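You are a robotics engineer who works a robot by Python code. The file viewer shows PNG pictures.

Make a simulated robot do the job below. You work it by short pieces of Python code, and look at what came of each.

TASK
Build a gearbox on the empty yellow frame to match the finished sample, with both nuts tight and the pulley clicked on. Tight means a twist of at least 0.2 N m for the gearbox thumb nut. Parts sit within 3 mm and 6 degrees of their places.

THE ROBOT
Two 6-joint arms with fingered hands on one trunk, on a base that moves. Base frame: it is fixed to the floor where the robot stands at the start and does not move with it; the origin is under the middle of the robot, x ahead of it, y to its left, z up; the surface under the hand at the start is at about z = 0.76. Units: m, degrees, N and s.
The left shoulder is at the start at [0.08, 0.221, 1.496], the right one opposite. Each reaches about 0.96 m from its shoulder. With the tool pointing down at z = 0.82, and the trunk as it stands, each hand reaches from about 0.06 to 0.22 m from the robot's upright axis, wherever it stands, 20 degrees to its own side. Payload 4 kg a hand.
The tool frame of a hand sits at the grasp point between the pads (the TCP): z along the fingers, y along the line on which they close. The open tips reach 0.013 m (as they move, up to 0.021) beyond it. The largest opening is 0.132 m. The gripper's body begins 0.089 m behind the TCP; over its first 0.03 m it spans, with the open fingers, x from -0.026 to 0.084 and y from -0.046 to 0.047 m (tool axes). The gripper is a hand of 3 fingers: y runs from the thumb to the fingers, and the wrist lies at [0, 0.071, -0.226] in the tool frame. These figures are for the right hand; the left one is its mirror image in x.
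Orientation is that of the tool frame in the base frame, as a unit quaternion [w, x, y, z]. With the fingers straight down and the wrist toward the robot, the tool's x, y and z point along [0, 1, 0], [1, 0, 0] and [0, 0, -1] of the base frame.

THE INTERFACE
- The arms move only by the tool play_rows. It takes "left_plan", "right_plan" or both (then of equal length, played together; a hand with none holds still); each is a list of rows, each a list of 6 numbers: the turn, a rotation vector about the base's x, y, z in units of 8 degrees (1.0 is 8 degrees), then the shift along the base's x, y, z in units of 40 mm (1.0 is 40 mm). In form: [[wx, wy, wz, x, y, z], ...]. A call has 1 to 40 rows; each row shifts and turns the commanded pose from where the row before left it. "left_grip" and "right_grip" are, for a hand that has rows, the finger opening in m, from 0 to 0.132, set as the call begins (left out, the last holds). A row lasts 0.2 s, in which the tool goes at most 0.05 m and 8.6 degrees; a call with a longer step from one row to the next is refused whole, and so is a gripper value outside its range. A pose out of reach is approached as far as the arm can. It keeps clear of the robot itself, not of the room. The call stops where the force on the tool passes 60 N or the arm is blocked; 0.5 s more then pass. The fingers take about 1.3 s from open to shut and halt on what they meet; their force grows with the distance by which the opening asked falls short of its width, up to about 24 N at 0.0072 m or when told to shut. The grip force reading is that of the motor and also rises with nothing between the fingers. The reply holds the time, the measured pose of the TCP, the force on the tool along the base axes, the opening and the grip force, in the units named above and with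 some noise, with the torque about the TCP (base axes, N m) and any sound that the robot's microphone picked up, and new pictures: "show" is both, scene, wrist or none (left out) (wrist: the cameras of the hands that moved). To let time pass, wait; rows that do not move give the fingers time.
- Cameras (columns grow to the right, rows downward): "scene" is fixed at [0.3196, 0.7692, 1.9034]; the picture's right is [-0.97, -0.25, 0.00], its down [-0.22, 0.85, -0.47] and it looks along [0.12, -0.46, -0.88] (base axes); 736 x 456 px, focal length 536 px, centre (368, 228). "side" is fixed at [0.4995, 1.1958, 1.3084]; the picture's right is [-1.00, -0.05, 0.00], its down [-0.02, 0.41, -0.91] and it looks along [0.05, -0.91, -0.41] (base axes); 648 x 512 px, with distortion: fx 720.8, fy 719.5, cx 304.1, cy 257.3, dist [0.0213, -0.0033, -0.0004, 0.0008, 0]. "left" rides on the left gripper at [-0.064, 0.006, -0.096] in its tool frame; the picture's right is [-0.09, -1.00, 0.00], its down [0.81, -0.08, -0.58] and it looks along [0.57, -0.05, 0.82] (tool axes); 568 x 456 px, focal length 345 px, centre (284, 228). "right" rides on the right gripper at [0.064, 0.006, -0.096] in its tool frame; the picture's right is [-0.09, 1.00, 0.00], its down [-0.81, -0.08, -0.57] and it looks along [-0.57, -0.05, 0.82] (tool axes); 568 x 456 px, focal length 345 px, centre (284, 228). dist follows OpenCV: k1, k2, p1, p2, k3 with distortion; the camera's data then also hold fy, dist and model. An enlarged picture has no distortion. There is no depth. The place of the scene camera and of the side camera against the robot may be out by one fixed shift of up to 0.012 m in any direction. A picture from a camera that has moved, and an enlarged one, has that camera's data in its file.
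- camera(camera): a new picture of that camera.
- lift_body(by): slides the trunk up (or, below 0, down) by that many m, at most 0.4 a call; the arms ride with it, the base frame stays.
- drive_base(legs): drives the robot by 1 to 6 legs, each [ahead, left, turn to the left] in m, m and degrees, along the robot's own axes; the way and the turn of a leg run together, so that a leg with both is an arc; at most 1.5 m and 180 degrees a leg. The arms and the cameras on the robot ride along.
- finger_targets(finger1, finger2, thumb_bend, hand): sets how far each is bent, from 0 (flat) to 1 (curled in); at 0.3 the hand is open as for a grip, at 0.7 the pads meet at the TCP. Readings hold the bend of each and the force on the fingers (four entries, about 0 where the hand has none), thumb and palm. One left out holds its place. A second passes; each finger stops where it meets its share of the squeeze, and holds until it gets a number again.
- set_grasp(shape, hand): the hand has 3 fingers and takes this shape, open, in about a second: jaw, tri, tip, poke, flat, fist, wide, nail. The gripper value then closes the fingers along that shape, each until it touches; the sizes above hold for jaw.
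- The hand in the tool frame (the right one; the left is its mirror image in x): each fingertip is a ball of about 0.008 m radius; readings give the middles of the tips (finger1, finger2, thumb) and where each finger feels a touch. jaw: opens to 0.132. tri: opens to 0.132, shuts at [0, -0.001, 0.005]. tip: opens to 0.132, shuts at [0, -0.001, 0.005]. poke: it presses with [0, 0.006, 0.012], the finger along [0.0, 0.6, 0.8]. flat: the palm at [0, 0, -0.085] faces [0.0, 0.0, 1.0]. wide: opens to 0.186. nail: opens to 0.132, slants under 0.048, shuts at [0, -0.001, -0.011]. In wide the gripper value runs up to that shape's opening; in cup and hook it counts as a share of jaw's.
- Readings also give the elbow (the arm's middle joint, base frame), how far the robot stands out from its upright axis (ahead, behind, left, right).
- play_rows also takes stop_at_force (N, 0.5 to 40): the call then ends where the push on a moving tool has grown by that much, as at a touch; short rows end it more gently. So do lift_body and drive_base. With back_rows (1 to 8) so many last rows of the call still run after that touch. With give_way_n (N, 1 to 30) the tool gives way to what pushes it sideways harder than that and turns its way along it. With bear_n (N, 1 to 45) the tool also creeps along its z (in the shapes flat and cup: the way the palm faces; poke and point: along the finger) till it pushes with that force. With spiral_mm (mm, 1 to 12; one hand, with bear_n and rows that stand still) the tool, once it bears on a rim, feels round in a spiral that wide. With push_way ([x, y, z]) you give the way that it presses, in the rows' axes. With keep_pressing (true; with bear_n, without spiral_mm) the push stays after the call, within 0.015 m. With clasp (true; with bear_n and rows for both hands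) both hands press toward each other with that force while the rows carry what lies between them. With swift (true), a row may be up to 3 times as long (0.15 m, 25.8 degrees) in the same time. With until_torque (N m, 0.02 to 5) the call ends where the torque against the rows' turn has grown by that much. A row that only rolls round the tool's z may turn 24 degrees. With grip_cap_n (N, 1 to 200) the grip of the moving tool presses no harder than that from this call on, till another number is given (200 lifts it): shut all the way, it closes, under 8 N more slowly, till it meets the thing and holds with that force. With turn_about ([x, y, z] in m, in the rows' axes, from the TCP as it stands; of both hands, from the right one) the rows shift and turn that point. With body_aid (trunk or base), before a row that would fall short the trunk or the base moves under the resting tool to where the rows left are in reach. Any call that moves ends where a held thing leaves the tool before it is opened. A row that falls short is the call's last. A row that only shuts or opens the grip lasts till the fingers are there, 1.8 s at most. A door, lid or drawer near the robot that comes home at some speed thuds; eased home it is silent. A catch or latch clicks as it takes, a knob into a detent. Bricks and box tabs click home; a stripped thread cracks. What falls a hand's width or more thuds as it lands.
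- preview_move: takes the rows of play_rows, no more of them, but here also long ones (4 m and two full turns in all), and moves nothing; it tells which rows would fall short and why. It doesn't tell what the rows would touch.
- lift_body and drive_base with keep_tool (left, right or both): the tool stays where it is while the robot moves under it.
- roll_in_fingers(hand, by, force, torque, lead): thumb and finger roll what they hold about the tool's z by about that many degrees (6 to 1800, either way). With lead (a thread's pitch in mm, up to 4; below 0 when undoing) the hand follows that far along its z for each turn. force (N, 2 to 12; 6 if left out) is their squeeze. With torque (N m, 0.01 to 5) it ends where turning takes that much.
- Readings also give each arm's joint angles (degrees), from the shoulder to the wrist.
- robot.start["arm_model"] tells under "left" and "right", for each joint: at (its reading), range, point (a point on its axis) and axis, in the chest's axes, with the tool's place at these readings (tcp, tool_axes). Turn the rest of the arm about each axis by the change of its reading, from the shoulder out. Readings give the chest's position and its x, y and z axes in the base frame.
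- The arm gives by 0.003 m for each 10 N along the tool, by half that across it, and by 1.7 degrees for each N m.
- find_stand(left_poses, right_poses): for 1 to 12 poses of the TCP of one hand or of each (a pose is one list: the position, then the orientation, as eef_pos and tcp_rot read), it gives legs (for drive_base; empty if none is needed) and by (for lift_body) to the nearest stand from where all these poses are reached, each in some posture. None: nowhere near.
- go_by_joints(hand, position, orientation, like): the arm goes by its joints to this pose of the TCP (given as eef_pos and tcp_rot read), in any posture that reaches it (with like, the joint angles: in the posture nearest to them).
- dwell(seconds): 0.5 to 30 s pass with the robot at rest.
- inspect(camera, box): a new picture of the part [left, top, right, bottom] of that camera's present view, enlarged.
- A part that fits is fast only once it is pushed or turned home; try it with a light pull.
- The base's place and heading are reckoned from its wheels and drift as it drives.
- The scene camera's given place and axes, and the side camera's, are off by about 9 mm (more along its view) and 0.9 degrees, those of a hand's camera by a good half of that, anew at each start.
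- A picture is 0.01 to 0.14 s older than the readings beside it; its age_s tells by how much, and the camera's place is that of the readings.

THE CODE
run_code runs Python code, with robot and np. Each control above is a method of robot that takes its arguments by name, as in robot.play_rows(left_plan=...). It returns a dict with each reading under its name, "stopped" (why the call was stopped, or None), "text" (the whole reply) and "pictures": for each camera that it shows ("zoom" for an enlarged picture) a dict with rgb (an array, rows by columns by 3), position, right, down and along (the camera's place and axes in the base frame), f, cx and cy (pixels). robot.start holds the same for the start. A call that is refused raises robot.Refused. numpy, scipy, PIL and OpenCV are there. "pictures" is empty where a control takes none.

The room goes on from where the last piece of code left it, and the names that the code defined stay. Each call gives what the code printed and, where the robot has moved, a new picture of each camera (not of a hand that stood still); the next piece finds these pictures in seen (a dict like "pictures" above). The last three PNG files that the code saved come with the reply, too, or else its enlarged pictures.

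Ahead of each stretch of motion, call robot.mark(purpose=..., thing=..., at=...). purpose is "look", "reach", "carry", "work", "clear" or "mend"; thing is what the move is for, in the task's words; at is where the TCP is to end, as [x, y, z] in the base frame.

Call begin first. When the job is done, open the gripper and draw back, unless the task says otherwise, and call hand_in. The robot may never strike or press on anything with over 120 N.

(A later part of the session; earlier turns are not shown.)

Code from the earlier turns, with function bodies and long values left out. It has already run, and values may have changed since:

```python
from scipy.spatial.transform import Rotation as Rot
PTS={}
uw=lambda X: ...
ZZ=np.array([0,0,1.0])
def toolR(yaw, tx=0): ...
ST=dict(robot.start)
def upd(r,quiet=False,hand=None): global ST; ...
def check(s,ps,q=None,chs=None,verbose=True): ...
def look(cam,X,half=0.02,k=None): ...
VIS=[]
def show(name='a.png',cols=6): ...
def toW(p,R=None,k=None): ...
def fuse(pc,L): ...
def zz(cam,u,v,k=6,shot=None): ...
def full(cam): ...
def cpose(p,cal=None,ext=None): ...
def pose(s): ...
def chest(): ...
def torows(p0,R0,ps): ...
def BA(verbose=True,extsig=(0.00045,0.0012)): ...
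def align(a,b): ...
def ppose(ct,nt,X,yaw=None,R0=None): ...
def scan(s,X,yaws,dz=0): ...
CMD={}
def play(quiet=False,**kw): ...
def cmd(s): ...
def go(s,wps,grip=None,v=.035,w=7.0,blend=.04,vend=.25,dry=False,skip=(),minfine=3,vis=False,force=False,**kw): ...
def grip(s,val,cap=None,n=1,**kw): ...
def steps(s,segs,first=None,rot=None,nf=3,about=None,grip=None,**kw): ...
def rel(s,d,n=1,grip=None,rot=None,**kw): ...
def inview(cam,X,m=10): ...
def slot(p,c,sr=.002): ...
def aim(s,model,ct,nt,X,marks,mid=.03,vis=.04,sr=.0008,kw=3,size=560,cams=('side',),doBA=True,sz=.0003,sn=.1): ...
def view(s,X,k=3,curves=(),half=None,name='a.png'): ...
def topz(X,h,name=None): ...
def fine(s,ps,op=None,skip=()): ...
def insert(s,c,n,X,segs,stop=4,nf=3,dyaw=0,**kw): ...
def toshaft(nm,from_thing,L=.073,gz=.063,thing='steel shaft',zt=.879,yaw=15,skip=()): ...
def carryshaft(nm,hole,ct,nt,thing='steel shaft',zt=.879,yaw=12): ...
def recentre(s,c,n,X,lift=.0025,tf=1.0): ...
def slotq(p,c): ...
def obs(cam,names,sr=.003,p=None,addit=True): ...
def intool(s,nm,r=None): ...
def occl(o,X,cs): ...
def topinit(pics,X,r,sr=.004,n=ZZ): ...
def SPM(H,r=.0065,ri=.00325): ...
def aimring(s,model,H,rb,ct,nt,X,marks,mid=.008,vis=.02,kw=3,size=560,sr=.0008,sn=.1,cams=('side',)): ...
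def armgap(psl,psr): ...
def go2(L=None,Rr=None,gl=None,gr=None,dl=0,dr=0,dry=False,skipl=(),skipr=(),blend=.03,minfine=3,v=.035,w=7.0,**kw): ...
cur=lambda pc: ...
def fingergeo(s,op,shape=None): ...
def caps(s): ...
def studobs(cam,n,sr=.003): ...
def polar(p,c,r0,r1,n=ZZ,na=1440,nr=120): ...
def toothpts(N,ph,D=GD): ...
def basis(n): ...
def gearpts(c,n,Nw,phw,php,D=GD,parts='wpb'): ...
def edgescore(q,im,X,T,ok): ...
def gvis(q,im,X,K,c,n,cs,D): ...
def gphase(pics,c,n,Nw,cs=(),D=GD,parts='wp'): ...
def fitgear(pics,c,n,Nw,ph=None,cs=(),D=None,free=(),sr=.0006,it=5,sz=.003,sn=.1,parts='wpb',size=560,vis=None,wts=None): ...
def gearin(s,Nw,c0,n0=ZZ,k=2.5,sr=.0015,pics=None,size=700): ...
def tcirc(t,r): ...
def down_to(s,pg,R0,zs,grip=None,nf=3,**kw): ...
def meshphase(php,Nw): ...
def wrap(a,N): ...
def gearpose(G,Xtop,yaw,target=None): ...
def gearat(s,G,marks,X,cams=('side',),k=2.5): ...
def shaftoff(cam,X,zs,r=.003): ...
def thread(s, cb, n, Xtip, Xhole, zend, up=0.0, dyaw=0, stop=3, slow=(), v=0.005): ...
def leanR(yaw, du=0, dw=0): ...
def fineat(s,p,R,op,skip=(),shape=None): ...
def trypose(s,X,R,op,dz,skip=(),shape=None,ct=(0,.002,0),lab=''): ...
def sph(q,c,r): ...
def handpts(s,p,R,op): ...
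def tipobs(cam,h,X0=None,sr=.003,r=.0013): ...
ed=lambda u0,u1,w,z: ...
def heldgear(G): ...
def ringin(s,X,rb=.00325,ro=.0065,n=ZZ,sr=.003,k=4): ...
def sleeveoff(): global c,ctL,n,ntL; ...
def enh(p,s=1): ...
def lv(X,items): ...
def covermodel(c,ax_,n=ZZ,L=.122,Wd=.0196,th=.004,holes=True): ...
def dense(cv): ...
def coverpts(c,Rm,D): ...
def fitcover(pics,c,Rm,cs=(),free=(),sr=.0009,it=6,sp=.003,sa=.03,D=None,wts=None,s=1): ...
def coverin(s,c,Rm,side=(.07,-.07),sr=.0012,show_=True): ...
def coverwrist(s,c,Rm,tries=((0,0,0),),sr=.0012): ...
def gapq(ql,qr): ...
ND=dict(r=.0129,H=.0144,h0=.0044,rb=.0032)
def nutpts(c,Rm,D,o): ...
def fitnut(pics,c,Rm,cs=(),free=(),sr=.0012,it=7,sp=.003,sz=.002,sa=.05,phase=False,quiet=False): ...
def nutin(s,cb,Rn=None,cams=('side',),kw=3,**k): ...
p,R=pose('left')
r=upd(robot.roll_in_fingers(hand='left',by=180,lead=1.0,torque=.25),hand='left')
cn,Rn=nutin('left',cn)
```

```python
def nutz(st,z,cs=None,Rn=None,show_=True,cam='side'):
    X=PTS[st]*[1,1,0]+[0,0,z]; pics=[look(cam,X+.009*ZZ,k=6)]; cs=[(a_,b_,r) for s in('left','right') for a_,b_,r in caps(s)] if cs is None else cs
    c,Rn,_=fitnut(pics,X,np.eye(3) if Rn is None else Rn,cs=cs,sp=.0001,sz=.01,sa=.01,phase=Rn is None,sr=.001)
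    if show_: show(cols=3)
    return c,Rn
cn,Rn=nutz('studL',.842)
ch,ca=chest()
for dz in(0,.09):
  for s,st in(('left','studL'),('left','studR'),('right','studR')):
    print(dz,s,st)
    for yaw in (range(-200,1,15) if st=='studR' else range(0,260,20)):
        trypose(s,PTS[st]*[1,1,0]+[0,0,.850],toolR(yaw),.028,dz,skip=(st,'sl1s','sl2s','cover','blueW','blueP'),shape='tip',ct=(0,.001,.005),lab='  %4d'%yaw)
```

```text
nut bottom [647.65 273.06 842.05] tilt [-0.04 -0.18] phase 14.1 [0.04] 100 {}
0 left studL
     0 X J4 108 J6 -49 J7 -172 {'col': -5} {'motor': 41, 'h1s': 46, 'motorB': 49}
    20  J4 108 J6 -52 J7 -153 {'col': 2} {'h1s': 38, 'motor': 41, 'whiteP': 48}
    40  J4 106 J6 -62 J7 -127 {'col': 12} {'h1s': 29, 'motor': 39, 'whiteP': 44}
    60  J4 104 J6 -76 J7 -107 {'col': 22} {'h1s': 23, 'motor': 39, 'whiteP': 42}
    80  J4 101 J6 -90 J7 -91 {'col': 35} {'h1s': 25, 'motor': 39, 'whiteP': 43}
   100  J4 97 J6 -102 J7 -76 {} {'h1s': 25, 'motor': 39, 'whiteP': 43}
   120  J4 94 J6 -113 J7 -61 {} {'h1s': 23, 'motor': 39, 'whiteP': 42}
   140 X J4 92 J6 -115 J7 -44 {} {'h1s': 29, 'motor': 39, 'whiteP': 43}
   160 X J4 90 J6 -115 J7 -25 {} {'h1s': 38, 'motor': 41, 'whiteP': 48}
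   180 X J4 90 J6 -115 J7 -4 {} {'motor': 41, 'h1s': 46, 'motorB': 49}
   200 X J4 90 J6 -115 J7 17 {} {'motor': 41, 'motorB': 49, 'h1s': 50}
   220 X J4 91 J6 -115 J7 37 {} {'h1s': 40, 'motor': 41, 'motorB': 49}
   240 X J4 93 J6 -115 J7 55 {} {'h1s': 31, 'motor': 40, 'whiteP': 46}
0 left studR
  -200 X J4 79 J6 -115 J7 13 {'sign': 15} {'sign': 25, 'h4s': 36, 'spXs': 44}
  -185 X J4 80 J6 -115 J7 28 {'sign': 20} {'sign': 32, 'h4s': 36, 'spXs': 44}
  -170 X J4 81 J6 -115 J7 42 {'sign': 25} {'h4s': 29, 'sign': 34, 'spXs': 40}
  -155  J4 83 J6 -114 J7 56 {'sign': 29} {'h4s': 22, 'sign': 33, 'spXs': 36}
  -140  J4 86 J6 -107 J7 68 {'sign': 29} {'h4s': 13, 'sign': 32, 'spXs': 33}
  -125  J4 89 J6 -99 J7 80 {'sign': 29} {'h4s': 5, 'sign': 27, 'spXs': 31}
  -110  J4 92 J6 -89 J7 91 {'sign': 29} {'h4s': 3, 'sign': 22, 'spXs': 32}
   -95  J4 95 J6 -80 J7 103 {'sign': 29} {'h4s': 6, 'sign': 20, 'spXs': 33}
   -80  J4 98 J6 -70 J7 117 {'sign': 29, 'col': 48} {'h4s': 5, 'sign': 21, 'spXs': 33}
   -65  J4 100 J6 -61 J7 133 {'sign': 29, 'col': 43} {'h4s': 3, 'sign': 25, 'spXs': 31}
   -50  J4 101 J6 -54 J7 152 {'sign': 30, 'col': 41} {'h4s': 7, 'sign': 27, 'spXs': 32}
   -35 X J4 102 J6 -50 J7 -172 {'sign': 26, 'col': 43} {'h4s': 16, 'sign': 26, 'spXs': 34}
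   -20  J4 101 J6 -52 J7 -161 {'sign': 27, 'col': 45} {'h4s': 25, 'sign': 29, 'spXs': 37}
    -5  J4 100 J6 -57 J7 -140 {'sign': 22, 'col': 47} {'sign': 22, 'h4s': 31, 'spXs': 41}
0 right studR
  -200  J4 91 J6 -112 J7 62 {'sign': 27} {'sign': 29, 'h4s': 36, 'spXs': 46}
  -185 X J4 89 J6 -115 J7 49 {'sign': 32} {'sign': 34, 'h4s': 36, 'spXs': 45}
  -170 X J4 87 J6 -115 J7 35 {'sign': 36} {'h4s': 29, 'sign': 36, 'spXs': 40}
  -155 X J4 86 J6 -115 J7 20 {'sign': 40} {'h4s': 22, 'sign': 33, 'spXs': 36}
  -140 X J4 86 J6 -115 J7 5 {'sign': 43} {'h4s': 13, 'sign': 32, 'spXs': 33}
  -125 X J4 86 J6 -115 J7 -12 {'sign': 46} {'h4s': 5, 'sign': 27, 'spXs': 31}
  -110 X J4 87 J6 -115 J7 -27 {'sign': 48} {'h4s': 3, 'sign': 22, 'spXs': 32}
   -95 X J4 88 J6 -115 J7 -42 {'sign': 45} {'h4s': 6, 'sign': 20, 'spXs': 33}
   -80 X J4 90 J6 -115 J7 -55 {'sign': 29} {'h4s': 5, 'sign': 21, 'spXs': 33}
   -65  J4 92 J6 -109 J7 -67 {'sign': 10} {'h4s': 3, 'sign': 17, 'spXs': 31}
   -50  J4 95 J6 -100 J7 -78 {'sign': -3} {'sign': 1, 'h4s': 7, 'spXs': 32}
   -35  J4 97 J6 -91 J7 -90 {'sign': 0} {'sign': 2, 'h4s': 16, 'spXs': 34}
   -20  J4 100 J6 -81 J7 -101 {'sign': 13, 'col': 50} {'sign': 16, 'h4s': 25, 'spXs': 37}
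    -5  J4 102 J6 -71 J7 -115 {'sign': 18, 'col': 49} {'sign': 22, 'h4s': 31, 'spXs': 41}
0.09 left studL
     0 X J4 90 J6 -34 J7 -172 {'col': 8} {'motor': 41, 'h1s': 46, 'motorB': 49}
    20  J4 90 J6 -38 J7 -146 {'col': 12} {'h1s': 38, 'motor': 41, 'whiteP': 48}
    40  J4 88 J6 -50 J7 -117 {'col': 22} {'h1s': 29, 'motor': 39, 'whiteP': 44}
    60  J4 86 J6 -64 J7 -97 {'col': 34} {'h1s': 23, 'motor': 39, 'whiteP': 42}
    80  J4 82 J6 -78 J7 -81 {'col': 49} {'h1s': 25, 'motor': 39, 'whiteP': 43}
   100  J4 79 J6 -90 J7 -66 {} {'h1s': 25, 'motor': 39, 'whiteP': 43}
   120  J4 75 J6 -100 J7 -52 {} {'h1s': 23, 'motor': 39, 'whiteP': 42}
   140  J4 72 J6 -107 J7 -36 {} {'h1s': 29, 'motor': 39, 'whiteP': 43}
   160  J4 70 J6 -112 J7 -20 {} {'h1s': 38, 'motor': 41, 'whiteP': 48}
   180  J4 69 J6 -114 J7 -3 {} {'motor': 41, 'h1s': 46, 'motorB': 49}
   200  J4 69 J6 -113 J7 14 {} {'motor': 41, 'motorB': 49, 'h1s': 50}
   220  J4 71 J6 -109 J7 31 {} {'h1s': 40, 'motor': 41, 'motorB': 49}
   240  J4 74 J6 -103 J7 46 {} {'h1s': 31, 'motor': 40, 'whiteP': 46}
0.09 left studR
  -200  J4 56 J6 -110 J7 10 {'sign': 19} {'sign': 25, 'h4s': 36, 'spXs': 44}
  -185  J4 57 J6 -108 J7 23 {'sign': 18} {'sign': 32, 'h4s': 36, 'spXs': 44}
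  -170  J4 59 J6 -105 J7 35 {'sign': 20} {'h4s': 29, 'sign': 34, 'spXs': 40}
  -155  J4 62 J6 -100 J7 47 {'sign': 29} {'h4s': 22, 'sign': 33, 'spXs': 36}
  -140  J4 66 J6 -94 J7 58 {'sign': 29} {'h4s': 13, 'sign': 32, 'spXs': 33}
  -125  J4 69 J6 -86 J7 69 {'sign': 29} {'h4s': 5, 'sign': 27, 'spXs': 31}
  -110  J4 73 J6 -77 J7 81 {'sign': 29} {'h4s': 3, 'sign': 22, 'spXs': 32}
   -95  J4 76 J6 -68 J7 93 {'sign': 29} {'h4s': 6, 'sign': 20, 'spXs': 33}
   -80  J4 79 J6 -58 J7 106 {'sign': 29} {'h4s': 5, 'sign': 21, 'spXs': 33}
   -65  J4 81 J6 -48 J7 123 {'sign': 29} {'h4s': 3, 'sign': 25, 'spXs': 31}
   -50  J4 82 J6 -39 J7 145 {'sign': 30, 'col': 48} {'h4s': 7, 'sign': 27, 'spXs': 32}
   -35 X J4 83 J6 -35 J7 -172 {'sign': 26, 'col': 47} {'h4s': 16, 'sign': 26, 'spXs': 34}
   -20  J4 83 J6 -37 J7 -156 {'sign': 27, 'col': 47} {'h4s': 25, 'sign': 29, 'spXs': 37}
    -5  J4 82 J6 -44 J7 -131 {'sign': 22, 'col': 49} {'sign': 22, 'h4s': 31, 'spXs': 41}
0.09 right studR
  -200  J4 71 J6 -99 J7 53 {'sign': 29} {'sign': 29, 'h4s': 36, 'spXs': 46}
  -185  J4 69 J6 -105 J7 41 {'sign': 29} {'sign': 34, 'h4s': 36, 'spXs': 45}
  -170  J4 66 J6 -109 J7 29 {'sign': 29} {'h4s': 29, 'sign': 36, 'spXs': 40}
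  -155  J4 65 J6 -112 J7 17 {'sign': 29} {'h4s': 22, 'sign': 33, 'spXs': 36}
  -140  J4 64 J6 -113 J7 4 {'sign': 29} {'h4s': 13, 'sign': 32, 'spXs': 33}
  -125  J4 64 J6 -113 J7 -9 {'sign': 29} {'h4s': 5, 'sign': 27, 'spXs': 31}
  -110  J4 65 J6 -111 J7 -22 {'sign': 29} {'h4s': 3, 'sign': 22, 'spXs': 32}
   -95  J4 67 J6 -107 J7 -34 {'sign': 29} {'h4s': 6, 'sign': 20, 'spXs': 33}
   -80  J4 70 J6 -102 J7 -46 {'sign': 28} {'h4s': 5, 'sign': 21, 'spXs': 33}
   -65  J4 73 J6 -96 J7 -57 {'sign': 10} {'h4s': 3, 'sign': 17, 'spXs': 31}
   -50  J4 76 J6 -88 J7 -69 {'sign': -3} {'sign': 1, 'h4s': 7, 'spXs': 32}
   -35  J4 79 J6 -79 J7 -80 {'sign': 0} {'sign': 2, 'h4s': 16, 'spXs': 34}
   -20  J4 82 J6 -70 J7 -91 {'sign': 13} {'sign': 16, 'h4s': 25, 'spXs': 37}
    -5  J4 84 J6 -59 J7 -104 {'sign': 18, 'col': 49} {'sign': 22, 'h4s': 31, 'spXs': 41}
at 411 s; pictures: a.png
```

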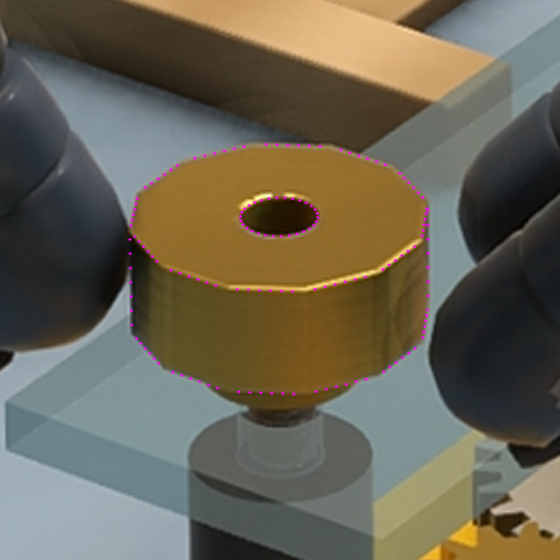

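```python
for dz in(.06,.09):
  print('dz',dz)
  for yaw in(-75,-54,-30,0,30): trypose('right',PTS['nutA']*[1,1,0]+[0,0,.770],toolR(yaw),.034,dz,shape='nail',ct=(0,.002,-.011),lab='  R nutA %4d'%yaw)
  for yaw in(-90,-60,-30,0,30): trypose('right',PTS['red']*[1,1,0]+[0,0,.770],toolR(yaw),.044,dz,shape='nail',ct=(0,.002,-.011),lab='  R red %4d'%yaw)
  for yaw in(-60,-30,0,30,60): trypose('left',PTS['spD']*[1,1,0]+[0,0,.770],toolR(yaw),.03,dz,shape='nail',ct=(0,.002,-.011),lab='  L spD %4d'%yaw)
for yaw in range(240,361,15): trypose('left',PTS['studL']*[1,1,0]+[0,0,.850],toolR(yaw),.034,.09,skip=('studL','sl1s','cover'),shape='tip',ct=(0,.001,.005),lab='  L studL %4d'%yaw)
for yaw in range(-260,-190,10): trypose('right',PTS['studR']*[1,1,0]+[0,0,.850],toolR(yaw),.03,.09,skip=('studR','sl2s','cover','blueW','blueP'),shape='tip',ct=(0,.001,.005),lab='  R studR %4d'%yaw)
print(robot.start['arm_model']['left'].keys() if isinstance(robot.start['arm_model']['left'],dict) else '')
print([ (j['range']) for j in robot.start['arm_model']['left']['joints']] if 'joints' in robot.start['arm_model']['left'] else robot.start['arm_model']['left'])
```

```text
dz 0.06
  R nutA  -75 X J4 4 J6 -49 J7 -64 {} {'rig': 23, 'wall': 80, 'sign': 188}
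  R nutA  -54 X J4 2 J6 -34 J7 -73 {} {'rig': 7, 'wall': 77, 'sign': 198}
  R nutA  -30 X J4 2 J6 -18 J7 -80 {} {'rig': -4, 'wall': 60, 'sign': 206}
  R nutA    0 X J4 25 J6 -12 J7 -172 {} {'rig': -3, 'wall': 53, 'sign': 202}
  R nutA   30 X J4 26 J6 -29 J7 -172 {} {'rig': -4, 'wall': 60, 'sign': 206}
  R red  -90 X J4 29 J6 -77 J7 -51 {} {'rig': 19, 'sign': 112, 'cover': 129}
  R red  -60 X J4 24 J6 -58 J7 -66 {} {'rig': 31, 'sign': 119, 'cover': 140}
  R red  -30  J4 33 J6 -41 J7 -89 {} {'rig': 49, 'sign': 129, 'wall': 133}
  R red    0  J4 42 J6 -23 J7 -133 {'sign': 43} {'rig': 42, 'wall': 126, 'sign': 127}
  R red   30  J4 43 J6 -21 J7 142 {'sign': 47} {'rig': 45, 'sign': 129, 'wall': 133}
  L spD  -60  J4 84 J6 -42 J7 95 {'col': 17} {'rack': 45, 'cover': 60, 'blueW': 73}
  L spD  -30  J4 85 J6 -17 J7 158 {} {'greenW': 52, 'blueW': 58, 'orangeW': 60}
  L spD    0  J4 84 J6 -33 J7 -107 {} {'orangeW': 48, 'greenW': 50, 'whiteW': 56}
  L spD   30  J4 82 J6 -58 J7 -78 {} {'rack': 34, 'whiteW': 57, 'orangeW': 58}
  L spD   60  J4 79 J6 -77 J7 -59 {} {'rack': 15, 'whiteW': 81, 'cover': 87}
dz 0.09
  R nutA  -75 X J4 2 J6 -46 J7 -64 {} {'rig': 23, 'wall': 80, 'sign': 188}
  R nutA  -54 X J4 2 J6 -31 J7 -74 {} {'rig': 7, 'wall': 77, 'sign': 198}
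  R nutA  -30 X J4 35 J6 -25 J7 -116 {} {'rig': -4, 'wall': 60, 'sign': 206}
  R nutA    0 X J4 11 J6 2 J7 -69 {} {'rig': -3, 'wall': 53, 'sign': 202}
  R nutA   30 X J4 30 J6 -28 J7 -166 {} {'rig': -4, 'wall': 60, 'sign': 206}
  R red  -90 X J4 27 J6 -75 J7 -50 {} {'rig': 19, 'sign': 112, 'cover': 129}
  R red  -60 X J4 27 J6 -57 J7 -68 {} {'rig': 31, 'sign': 119, 'cover': 140}
  R red  -30 X J4 21 J6 -35 J7 -81 {} {'rig': 49, 'sign': 129, 'wall': 133}
  R red    0  J4 16 J6 -13 J7 -93 {} {'rig': 42, 'wall': 126, 'sign': 127}
  R red   30  J4 19 J6 -11 J7 104 {} {'rig': 45, 'sign': 129, 'wall': 133}
  L spD  -60  J4 75 J6 -39 J7 89 {'col': 13} {'rack': 45, 'cover': 60, 'blueW': 73}
  L spD  -30  J4 77 J6 -13 J7 151 {'col': 46} {'greenW': 52, 'blueW': 58, 'orangeW': 60}
  L spD    0  J4 76 J6 -29 J7 -99 {} {'orangeW': 48, 'greenW': 50, 'whiteW': 56}
  L spD   30  J4 74 J6 -54 J7 -74 {} {'rack': 34, 'whiteW': 57, 'orangeW': 58}
  L spD   60  J4 71 J6 -73 J7 -56 {} {'rack': 15, 'whiteW': 81, 'cover': 87}
  L studL  240  J4 74 J6 -103 J7 46 {} {'h1s': 30, 'motor': 40, 'whiteP': 44}
  L studL  255  J4 76 J6 -96 J7 58 {} {'h1s': 26, 'motor': 39, 'whiteP': 42}
  L studL  270  J4 79 J6 -88 J7 68 {} {'h1s': 26, 'motor': 39, 'whiteP': 41}
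  L studL  285  J4 82 J6 -79 J7 79 {} {'h1s': 26, 'motor': 39, 'whiteP': 42}
  L studL  300  J4 84 J6 -69 J7 91 {'col': 41} {'h1s': 30, 'motor': 40, 'whiteP': 44}
  L studL  315  J4 87 J6 -59 J7 104 {'col': 26} {'h1s': 37, 'motor': 41, 'whiteP': 48}
  L studL  330  J4 88 J6 -48 J7 120 {'col': 14} {'motor': 41, 'h1s': 45, 'motorB': 49}
  L studL  345  J4 90 J6 -39 J7 142 {'col': 7} {'motor': 41, 'motorB': 49, 'h1s': 50}
  L studL  360 X J4 90 J6 -34 J7 -172 {'col': 8} {'motor': 41, 'h1s': 47, 'motorB': 49}
  R studR -260  J4 83 J6 -64 J7 98 {'sign': 9, 'col': 49} {'h4s': 7, 'sign': 9, 'spXs': 32}
  R studR -250  J4 81 J6 -71 J7 90 {'sign': 14} {'h4s': 9, 'sign': 14, 'spXs': 33}
  R studR -240  J4 79 J6 -77 J7 82 {'sign': 20} {'h4s': 14, 'sign': 20, 'spXs': 35}
  R studR -230  J4 77 J6 -83 J7 75 {'sign': 25} {'h4s': 19, 'sign': 25, 'spXs': 37}
  R studR -220  J4 75 J6 -89 J7 67 {'sign': 28} {'h4s': 24, 'sign': 26, 'spXs': 40}
  R studR -210  J4 73 J6 -94 J7 60 {'sign': 30} {'sign': 26, 'h4s': 30, 'spXs': 43}
  R studR -200  J4 71 J6 -99 J7 53 {'sign': 29} {'sign': 29, 'h4s': 36, 'spXs': 46}
dict_keys(['at', 'range', 'point', 'axis', 'slides', 'tcp', 'tool_axes'])
{'at': [58.59, 62.32, 0.0, 29.46, -35.88, -110.93, -65.95], 'range': [[-107.0, 107.0], [-66.0, 124.0], [0.0, 0.0], [2.0, 147.0], [-164.0, 164.0], [-115.0, 115.0], [-172.0, 172.0]], 'point': [[0.0748, 0.217, 0.1045], [0.0752, 0.2173, 0.0009], [0.1272, 0.3024, -0.051], [0.2578, 0.5161, -0.1384], [0.3156, 0.6105, -0.1725], [0.4367, 0.8089, -0.1644], [0.392, 0.8091, -0.2183]], 'axis': [[-0.0032, -0.0024, 1.0], [0.8535, -0.5211, 0.0015], [0.0, 0.0, 0.0], [0.8535, -0.5211, 0.0015], [-0.5207, -0.853, -0.0348], [0.703, -0.4053, -0.5844], [0.6385, -0.0023, 0.7696]], 'slides': [False, False, False, False, False, False, False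], 'tcp': [0.3672, 0.8096, -0.3904], 'tool_axes': [[-0.0004, 1.0, 0.0034], [1.0, 0.0004, 0.0056], [0.0056, 0.0034, -1.0]]}
at 411 s; pictures: none, as the robot has not moved
```

```python
for shp,zt in(('nail',-.011),('tip',.005)):
  for op in(.02,.029):
    for yaw in(-85,-95,-110,-125,-140): trypose('right',PTS['studR']*[1,1,0]+[0,0,.850],toolR(yaw),op,.09,skip=('studR','sl2s','cover','blueW','blueP'),shape=shp,ct=(0,.001,zt),lab='  R studR %s %.3f %4d'%(shp,op,yaw))
p,R=pose('right'); print(fineat('right',p,R,.132,shape='tip'))
full('right'); cA,RA=nutin('right',PTS['nutA']*[1,1,0]+[0,0,.7594],sz=.0003,sa=.005)
```

```text
  R studR nail 0.020  -85  J4 65 J6 -101 J7 -41 {'sign': 34} {'h4s': 3, 'sign': 8, 'spXs': 32}
  R studR nail 0.020  -95  J4 63 J6 -104 J7 -33 {'sign': 34} {'h4s': 3, 'sign': 8, 'spXs': 32}
  R studR nail 0.020 -110  J4 61 J6 -107 J7 -21 {'sign': 34} {'h4s': 0, 'sign': 10, 'spXs': 32}
  R studR nail 0.020 -125  J4 60 J6 -109 J7 -9 {'sign': 34} {'h4s': 3, 'sign': 17, 'spXs': 32}
  R studR nail 0.020 -140  J4 60 J6 -110 J7 4 {'sign': 34} {'h4s': 12, 'sign': 27, 'spXs': 34}
  R studR nail 0.029  -85  J4 65 J6 -101 J7 -41 {'sign': 34} {'h4s': -2, 'sign': 5, 'spXs': 31}
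  R studR nail 0.029  -95  J4 63 J6 -104 J7 -33 {'sign': 34} {'h4s': -2, 'sign': 5, 'spXs': 31}
  R studR nail 0.029 -110  J4 61 J6 -107 J7 -21 {'sign': 34} {'h4s': -5, 'sign': 8, 'spXs': 30}
  R studR nail 0.029 -125  J4 60 J6 -109 J7 -9 {'sign': 34} {'h4s': 2, 'sign': 15, 'spXs': 31}
  R studR nail 0.029 -140  J4 60 J6 -110 J7 4 {'sign': 34} {'h4s': 13, 'sign': 25, 'spXs': 33}
  R studR tip 0.020  -85  J4 69 J6 -104 J7 -42 {'sign': 29} {'h4s': 9, 'sign': 23, 'spXs': 36}
  R studR tip 0.020  -95  J4 67 J6 -107 J7 -34 {'sign': 29} {'h4s': 9, 'sign': 23, 'spXs': 36}
  R studR tip 0.020 -110  J4 65 J6 -111 J7 -22 {'sign': 29} {'h4s': 6, 'sign': 24, 'spXs': 34}
  R studR tip 0.020 -125  J4 64 J6 -113 J7 -9 {'sign': 29} {'h4s': 6, 'sign': 29, 'spXs': 33}
  R studR tip 0.020 -140  J4 64 J6 -113 J7 4 {'sign': 29} {'h4s': 12, 'sign': 32, 'spXs': 34}
  R studR tip 0.029  -85  J4 69 J6 -104 J7 -42 {'sign': 29} {'h4s': 6, 'sign': 20, 'spXs': 33}
  R studR tip 0.029  -95  J4 67 J6 -107 J7 -34 {'sign': 29} {'h4s': 6, 'sign': 20, 'spXs': 33}
  R studR tip 0.029 -110  J4 65 J6 -111 J7 -22 {'sign': 29} {'h4s': 3, 'sign': 22, 'spXs': 31}
  R studR tip 0.029 -125  J4 64 J6 -113 J7 -9 {'sign': 29} {'h4s': 5, 'sign': 27, 'spXs': 31}
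  R studR tip 0.029 -140  J4 64 J6 -113 J7 4 {'sign': 29} {'h4s': 13, 'sign': 32, 'spXs': 33}
{'rig': 3, 'wall': 72, 'sign': 200, 'cover': 277, 'sl2s': 292, 'sampleBase': 297, 'studR': 297, 'tray': 300, 'sampleTop': 305, 'sampleFrame': 308, 'blueW': 309, 'SnutR': 313, 'blueP': 328, 'spXs': 331, 'h4s': 335, 'greenW': 340, 'Sblue': 350, 'greenP': 356, 'spTs': 359, 'Sred': 360, 'h3s': 363, 'orangeW': 370, 'orangeP': 384, 'spMs': 387, 'Sgreen': 389, 'h2s': 390, 'whiteW': 398, 'whiteP': 409, 'spSs': 412, 'h1s': 415, 'Sorange': 425, 'motorB': 431, 'motor': 433, 'Swhite': 459, 'sl1s': 464, 'studL': 470, 'rack': 501, 'SnutL': 529, 'sign2': 618}
nut bottom [168.5  553.87 759.2 ] tilt [-0.04 -0.05] phase 19.8 [0.13, 0.05] 132 {}
   in tool [ 1.36  2.55 55.35] [ 0.004  0.003 -1.   ]
at 411 s; pictures: a.png
```

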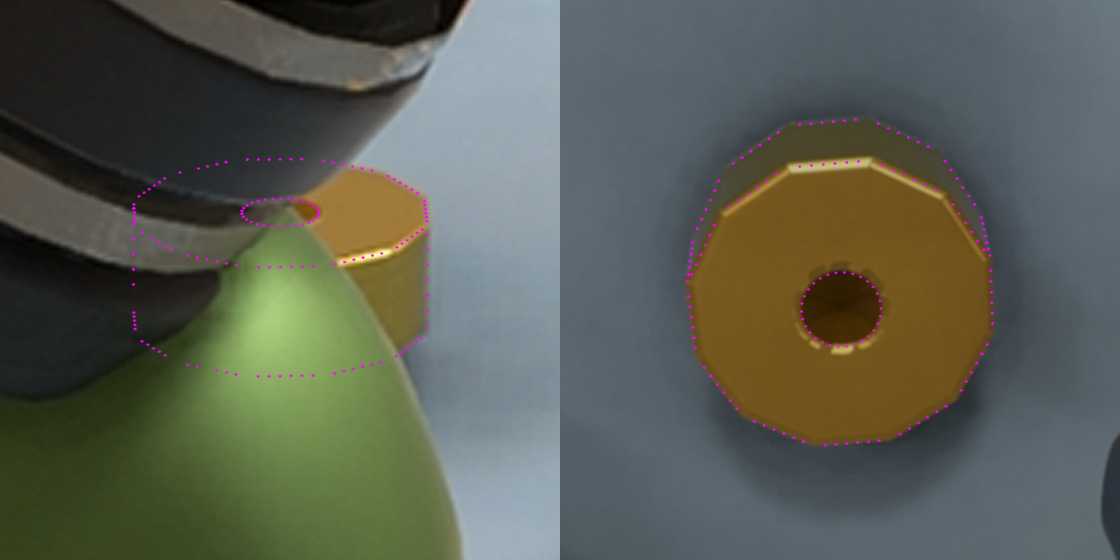

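```python
cA,RA=nutin('right',cA,RA,cams=(),sz=.0001,sa=.003)
RN=toolR(-54); pN=cA*[1,1,0]+[0,0,.7594+.0158]-RN@np.array([0,.001,0]); print(dict(list(fineat('right',pN,RN,.036,shape='tip').items())[:3]))
robot.mark(purpose='reach',thing='gearbox thumb nut',at=[float(x) for x in pN])
upd(robot.set_grasp(shape='tip',hand='right'),hand='right'); CMD.pop('right',None)
down_to('right',pN,RN,[1,2,3,5,7,8,6,4,2,1.5],grip=.036,nf=5,stop_at_force=3)
cA,RA=nutin('right',cA,RA,cams=(),sz=.0001,sa=.003); print(ST['right_fingertips'])
```

```text
nut bottom [168.5  553.87 759.21] tilt [-0.05 -0.05] phase 19.6 [0.05] 88 {}
   in tool [ 1.36  2.55 55.34] [ 0.004  0.003 -1.   ]
{'rig': 12, 'wall': 85, 'sign': 198}
t=411.5 r uwz [167.6 556.  814.9] yaw -53.8 tilt [-0.    0.22] F [-0.1 -0.2 -0.3] T [ 0.03  0.02 -0.02] op 0.1308 g 0.1 ff [0.0, 0.0, 0.0, 0.0, 0.1, 0.0] stop: None
t=414.5 r uwz [168.2 553.4 776.1] yaw -53.8 tilt [-0.    0.22] F [ 0.1  0.  -1.2] T [ 0.02 -0.    0.02] op 0.0361 g 0.0 ff [0.1, 0.0, 0.1, 0.0, 0.0, 0.0] stop: None
    right joints allow a turn about the tool's z of: [40.0, -40.0]
   meas-cmd [ 0.5 -1.1  0.9]
nut bottom [169.12 552.17 760.54] tilt [-0.05 -0.05] phase 19.4 [0.02] 106 {}
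   in tool [ 1.07  1.97 15.56] [ 0.004  0.003 -1.   ]
[[0.0116, 0.0265, 0.0055], [-0.0115, 0.0264, 0.0048], [0.0003, -0.0275, 0.0039]]
at 414 s; pictures: scene, right, side, a.png
```

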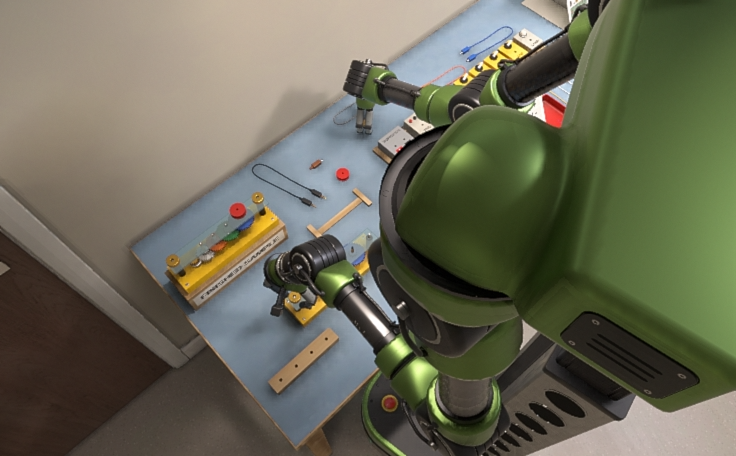

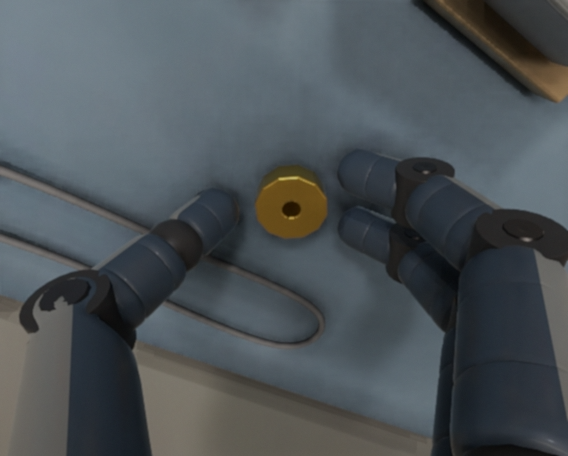

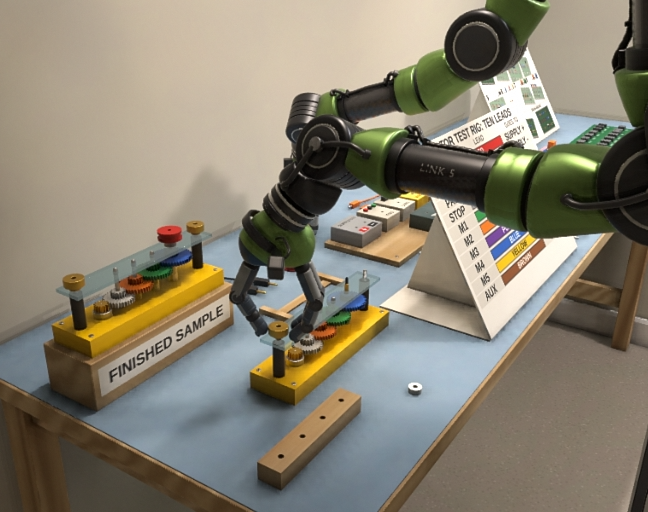

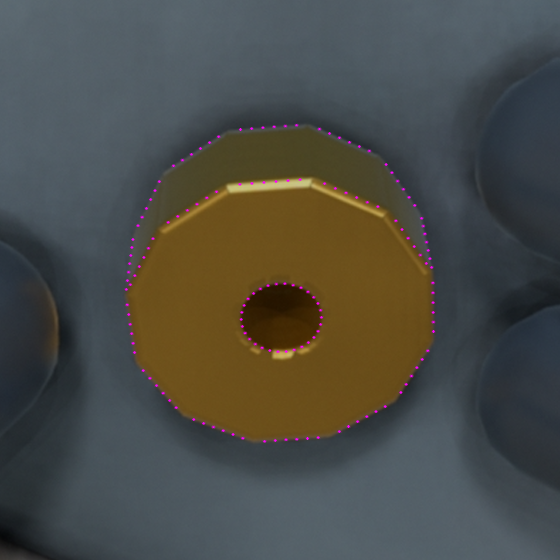

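```python
grip('right',0,cap=8)
robot.mark(purpose='carry',thing='gearbox thumb nut',at=[float(x) for x in pose('right')[0]+[0,0,.12]])
pl,Rl=pose('left'); CMD.pop('left',None); XL=PTS['studL']*[1,1,0]+[0,0,.84205+.0163]
pr,Rr_=cmd('right'); zs=[.004,.010,.019,.028,.034]
play(left_plan=torows(pl,Rl,[(pl+t*(XL-pl),Rot.from_rotvec(t*Rot.from_matrix(toolR(30)@Rl.T).as_rotvec()).as_matrix()@Rl) for t in(0,.3,.6,.9,1)]),left_grip=.034,right_plan=torows(pr,Rr_,[(pr+[0,0,z],Rr_) for z in zs]))
full('right'); p,R=pose('right'); cA,RA=nutin('right',p+R@np.array([0,.001,.016]),RA,cams=(),sz=.003,sa=.05)
```

```text
t=416.0 r uwz [168.1 553.  775.7] yaw -53.8 tilt [-0.    0.22] F [-0.7 -0.2 -0.6] T [-0.01  0.02 -0.05] op 0.0182 g 5.5 ff [3.6, 2.3, 0.0, 0.1, 5.7, 0.0] stop: None
    left_mean force: [-0.22, -0.13, -0.12] | right_mean force: [0.01, -0.02, 0.09] | right_touch: [[0.0086, 0.0135, 0.0047], [-0.0081, 0.0122, 0.0054], [0.0006, -0.0095, 0.0037]] | right joints allow a turn about the tool's z of: [40.0, -40.0]
   meas-cmd [ 0.2 -1.2  0.2]
   tips [[12.0, 17.1, 4.9], [-11.8, 17.5, 4.8], [-0.1, -16.2, 3.9]]
t=417.8 l uwz [650.3 274.7 858. ] yaw 29.8 tilt [-0.29  0.02] F [ 0.2 -0.1  0. ] T [ 0.01 -0.01 -0.05] op 0.0331 g 0.0 ff [0.1, 0.0, 0.0, 0.0, 0.0, 0.0] stop: None
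t=417.8 r uwz [167.9 554.4 809. ] yaw -53.9 tilt [-0.    0.22] F [-0.4  0.5 -0.6] T [-0.    0.01 -0.01] op 0.0189 g 5.6 ff [3.1, 2.8, 0.1, 0.0, 5.7, 0.0] stop: None
    right_touch: [[0.0077, 0.0133, 0.0046], [-0.0075, 0.0126, 0.0046], [0.0, -0.0093, 0.0037]] | left joints allow a turn about the tool's z of: [20.0, -90.0] | right joints allow a turn about the tool's z of: [60.0, -40.0]
   meas-cmd [ 2.6  1.6 -0.3]
   meas-cmd [-0.   0.7 -0.5]
nut bottom [170.39 553.51 792.82] tilt [ 0.85 -2.95] phase 19.4 [0.04] 64 {}
   in tool [-0.53  2.75 15.93] [ 0.036  0.045 -0.998]
at 418 s; pictures: scene, right, left, side, a.png
```

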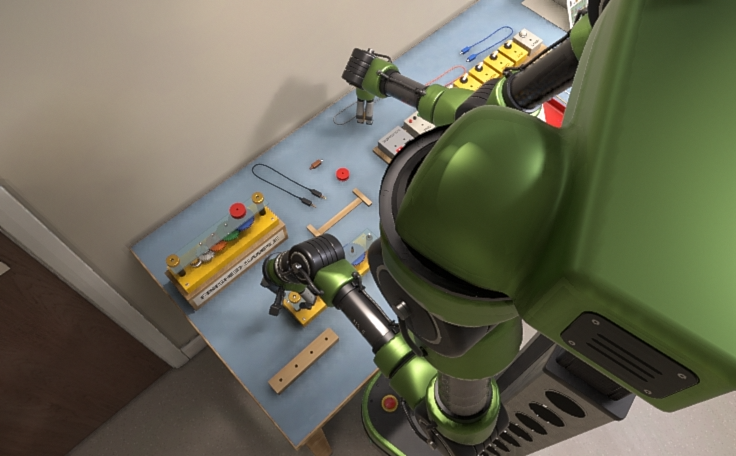

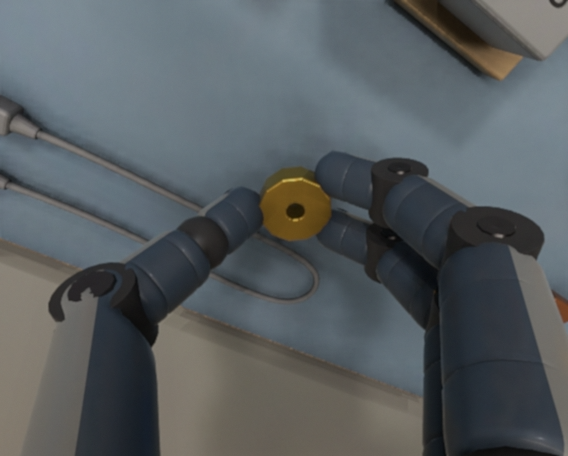

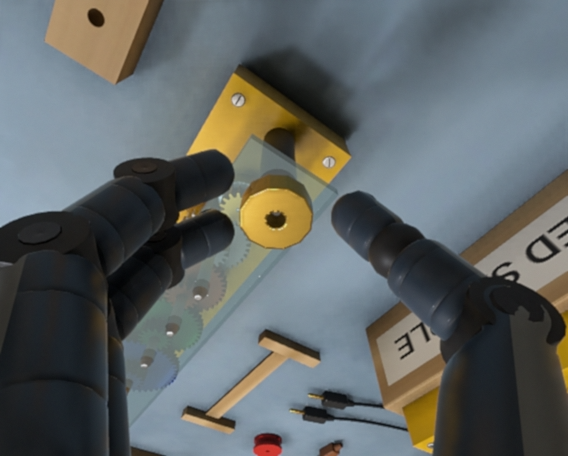

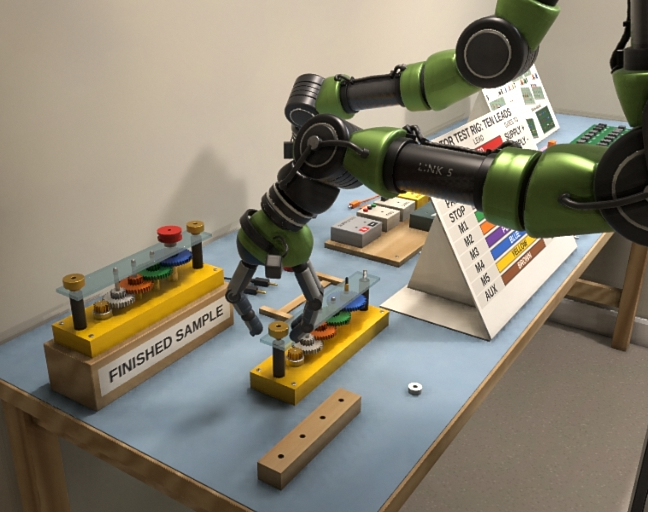

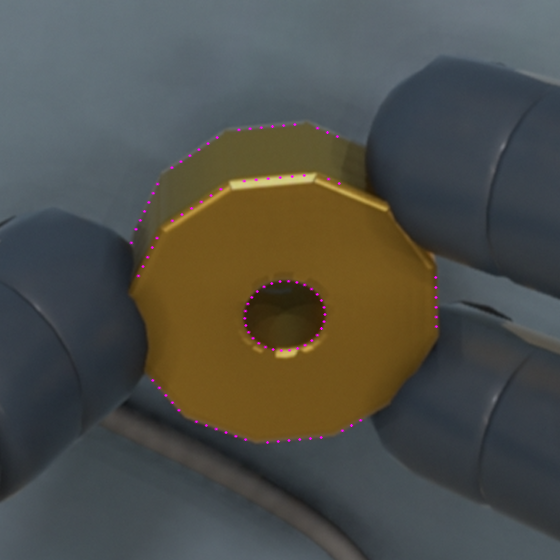

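```python
robot.mark(purpose='work',thing='gearbox thumb nut',at=[float(x) for x in XL])
upd(robot.lift_body(by=.09,keep_tool='left')); CMD.clear(); print(ST['trunk travel left (down, up)'],ST['chest position'],ST['left_joint angles'])
full('left'); obs('left',['scFL','scBL'],.003); show('b.png'); BA(verbose=False); cn,Rn=nutin('left',cn,Rn)
def spinps(s,yaw0,yaw1,step,X,z0,z1,cy=.0008,nf=3,ease=True):
    p,R=cmd(s); n=int(np.ceil(abs(yaw1-yaw0)/step)); t=np.arange(1,n+1)/n
    if ease and n>3: w_=np.ones(n+1); w_[0]=w_[-1]=.5; t=np.cumsum(w_)/w_.sum()
    ps=[]; d0=p-(X*[1,1,0]+[0,0,z0]-toolR(yaw0)@np.array([0,cy,0])); r0=Rot.from_matrix(R@toolR(yaw0).T).as_rotvec()
    for i,x in enumerate(t):
        Rt=toolR(yaw0+x*(yaw1-yaw0)); k=max(0,1-(i+1)/nf); ps.append((X*[1,1,0]+[0,0,z0+x*(z1-z0)]-Rt@np.array([0,cy,0])+k*d0,Rot.from_rotvec(k*r0).as_matrix()@Rt))
    return ps
ps=spinps('left',30,320,14,PTS['studL'],.8584,.8584); check('left',ps); fine('left',ps,.036,('studL','sl1s','cover'))
print(armgap(ps,[pose('right')]*len(ps)))
print(robot.preview_move(left_plan=torows(*cmd('left'),ps))['text'].split('fingertips')[0][:600])
```

```text
t=419.8 l uwz [649.6 274.  857.7] yaw 29.8 tilt [-0.18  0.05] F [ 0.8 -0.2  0.4] T [-0.01  0.02 -0.02] op 0.0331 g 0.0 ff [0.0, 0.0, 0.0, 0.0, 0.1, 0.0] stop: None
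t=419.8 r uwz [167.4 554.3 900.2] yaw -53.8 tilt [-0.    0.22] F [-0.4  0.1 -0.4] T [-0.04  0.01 -0.03] op 0.0189 g 5.6 ff [3.2, 2.8, 0.0, 0.1, 5.6, 0.1] stop: None
    right_touch: [[0.0078, 0.0136, 0.0045], [-0.0081, 0.0116, 0.005], [0.0003, -0.0095, 0.0038]]
[-0.835, 0.005] [0.1403, 0.3892, 1.579] [-14.0, -15.7, 0.0, 90.7, -31.1, -44.7, -129.5]
left scFL off [-0.23 -0.07] r 2.60 0 1 
left scBL off [-0.43  0.32] r 2.60 0 1 
scFL DROPPED
nut bottom [647.15 273.43 841.69] tilt [-0.17 -0.27] phase 14.7 [0.04, 0.1] 160 {}
   in tool [ 2.25  2.56 16.59] [-0.003  0.004 -1.   ]
left 22 rows; unreachable [] clear {'sign': (0.151, 3), 'sample': (0.099, 17), 'wall': (0.294, 11), 'col': (0.018, 21)} 
   q end [  3. -13.   0.  89.  39. -56. 110.] J4min 70 J6 -115..-49 |J7|max 121
   near (mm,row): {'h1s': (24, 6), 'motor': (42, 1), 'whiteP': (43, 6), 'whiteW': (47, 17), 'h2s': (48, 2)}
(0.252, 3)
every row is in reach
left
at 420 s; pictures: scene, right, side, b.png, a.png
```

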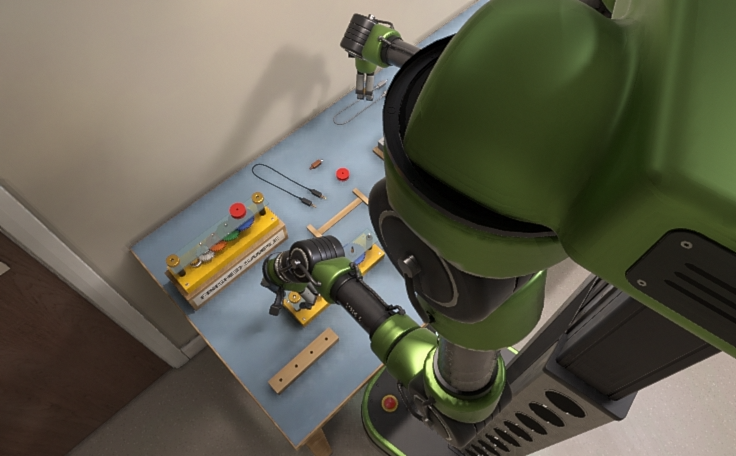

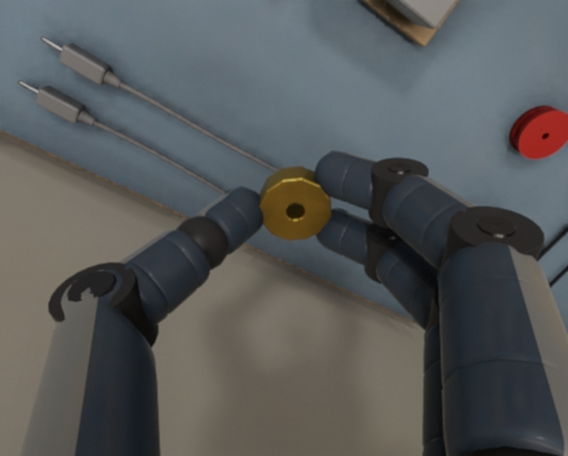

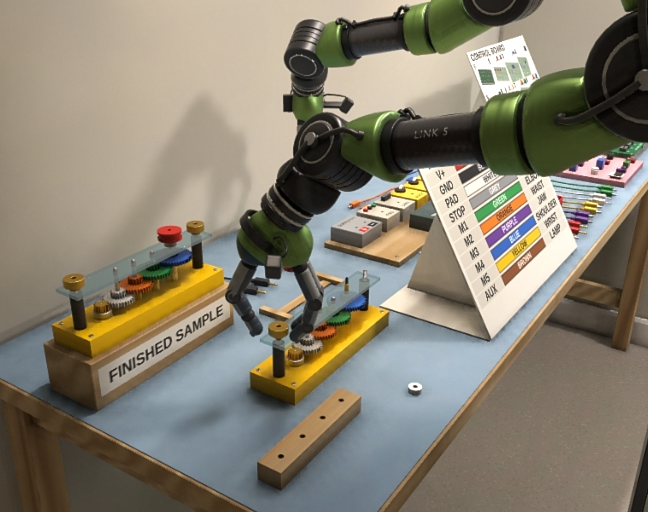

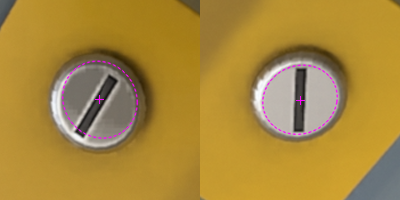

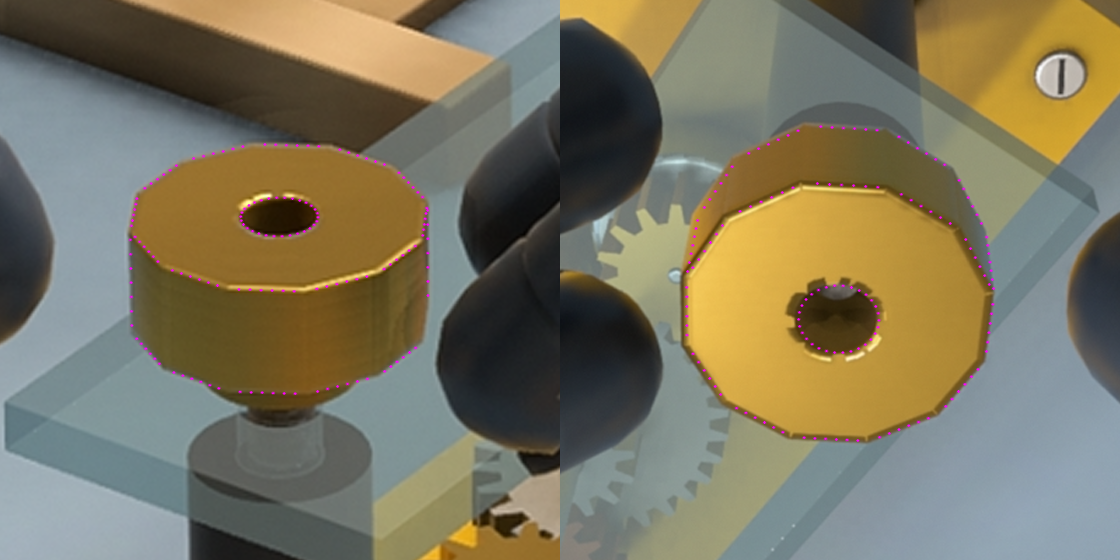

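```python
def spinps(s,yaw0,yaw1,step,X,z0,z1,cy=.0008,nf=3,ease=True,lean=(0,-1.2)):
    p,R=cmd(s); n=int(np.ceil(abs(yaw1-yaw0)/step)); t=np.arange(1,n+1)/n; TR=lambda y:leanR(y,*lean); off=np.array([0,cy,.005])
    if ease and n>3: w_=np.ones(n+1); w_[0]=w_[-1]=.5; t=np.cumsum(w_)/w_.sum()
    P=lambda y,z:X*[1,1,0]+[0,0,z-.005]-TR(y)@off
    ps=[]; d0=p-P(yaw0,z0); r0=Rot.from_matrix(R@TR(yaw0).T).as_rotvec()
    for i,x in enumerate(t):
        y=yaw0+x*(yaw1-yaw0); k=max(0,1-(i+1)/nf); ps.append((P(y,z0+x*(z1-z0))+k*d0,Rot.from_rotvec(k*r0).as_matrix()@TR(y)))
    return ps
def spin(s,yaw0,yaw1,step,X,z0,z1,grip=None,cy=.0008,nf=3,ease=True,lean=(0,-1.2),**kw):
    ps=spinps(s,yaw0,yaw1,step,X,z0,z1,cy,nf,ease,lean)
    if grip is not None: kw[s+'_grip']=float(grip)
    return play(**{s+'_plan':torows(*cmd(s),ps)},**kw)
ps=spinps('left',30,320,14,PTS['studL'],.8584,.8584); check('left',ps)
spin('left',30,320,14,PTS['studL'],.8584,.8584,grip=.038)
full('left'); obs('left',['scFL','scBL'],.003); VIS.clear(); BA(verbose=False); cn,Rn=nutin('left',cn,Rn)
```

```text
left 22 rows; unreachable [] clear {'sign': (0.151, 4), 'sample': (0.102, 16), 'wall': (0.299, 11), 'col': (0.015, 21)} 
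   q end [  4. -14.   0.  89.  40. -55. 109.] J4min 72 J6 -114..-49 |J7|max 120
t=424.7 l uwz [645.5 273.  858. ] yaw -39.7 tilt [ 0.37 -1.14] F [-0.6  0.   0.3] T [ 0.02 -0.   -0.03] op 0.0365 g 0.0 ff [0.0, 0.0, 0.1, 0.0, 0.0, 0.1] stop: None
    right_touch: [[0.0077, 0.0128, 0.0044], [-0.0079, 0.0119, 0.0047], [0.0003, -0.01, 0.0036]] | left joints allow a turn about the tool's z of: [310.0, -30.0]
   meas-cmd [-0.9 -0.1  0.2]
scFL not in view
left scBL off [ 0.48 -0.69] r 2.60 0 1 
scBL DROPPED
nut bottom [647.28 272.27 840.07] tilt [-2.61 -0.34] phase 13.4 [0.11] 58 {}
   in tool [ 0.14  2.05 17.99] [ 0.031 -0.045 -0.999]
at 425 s; pictures: scene, left, side, a.png
```

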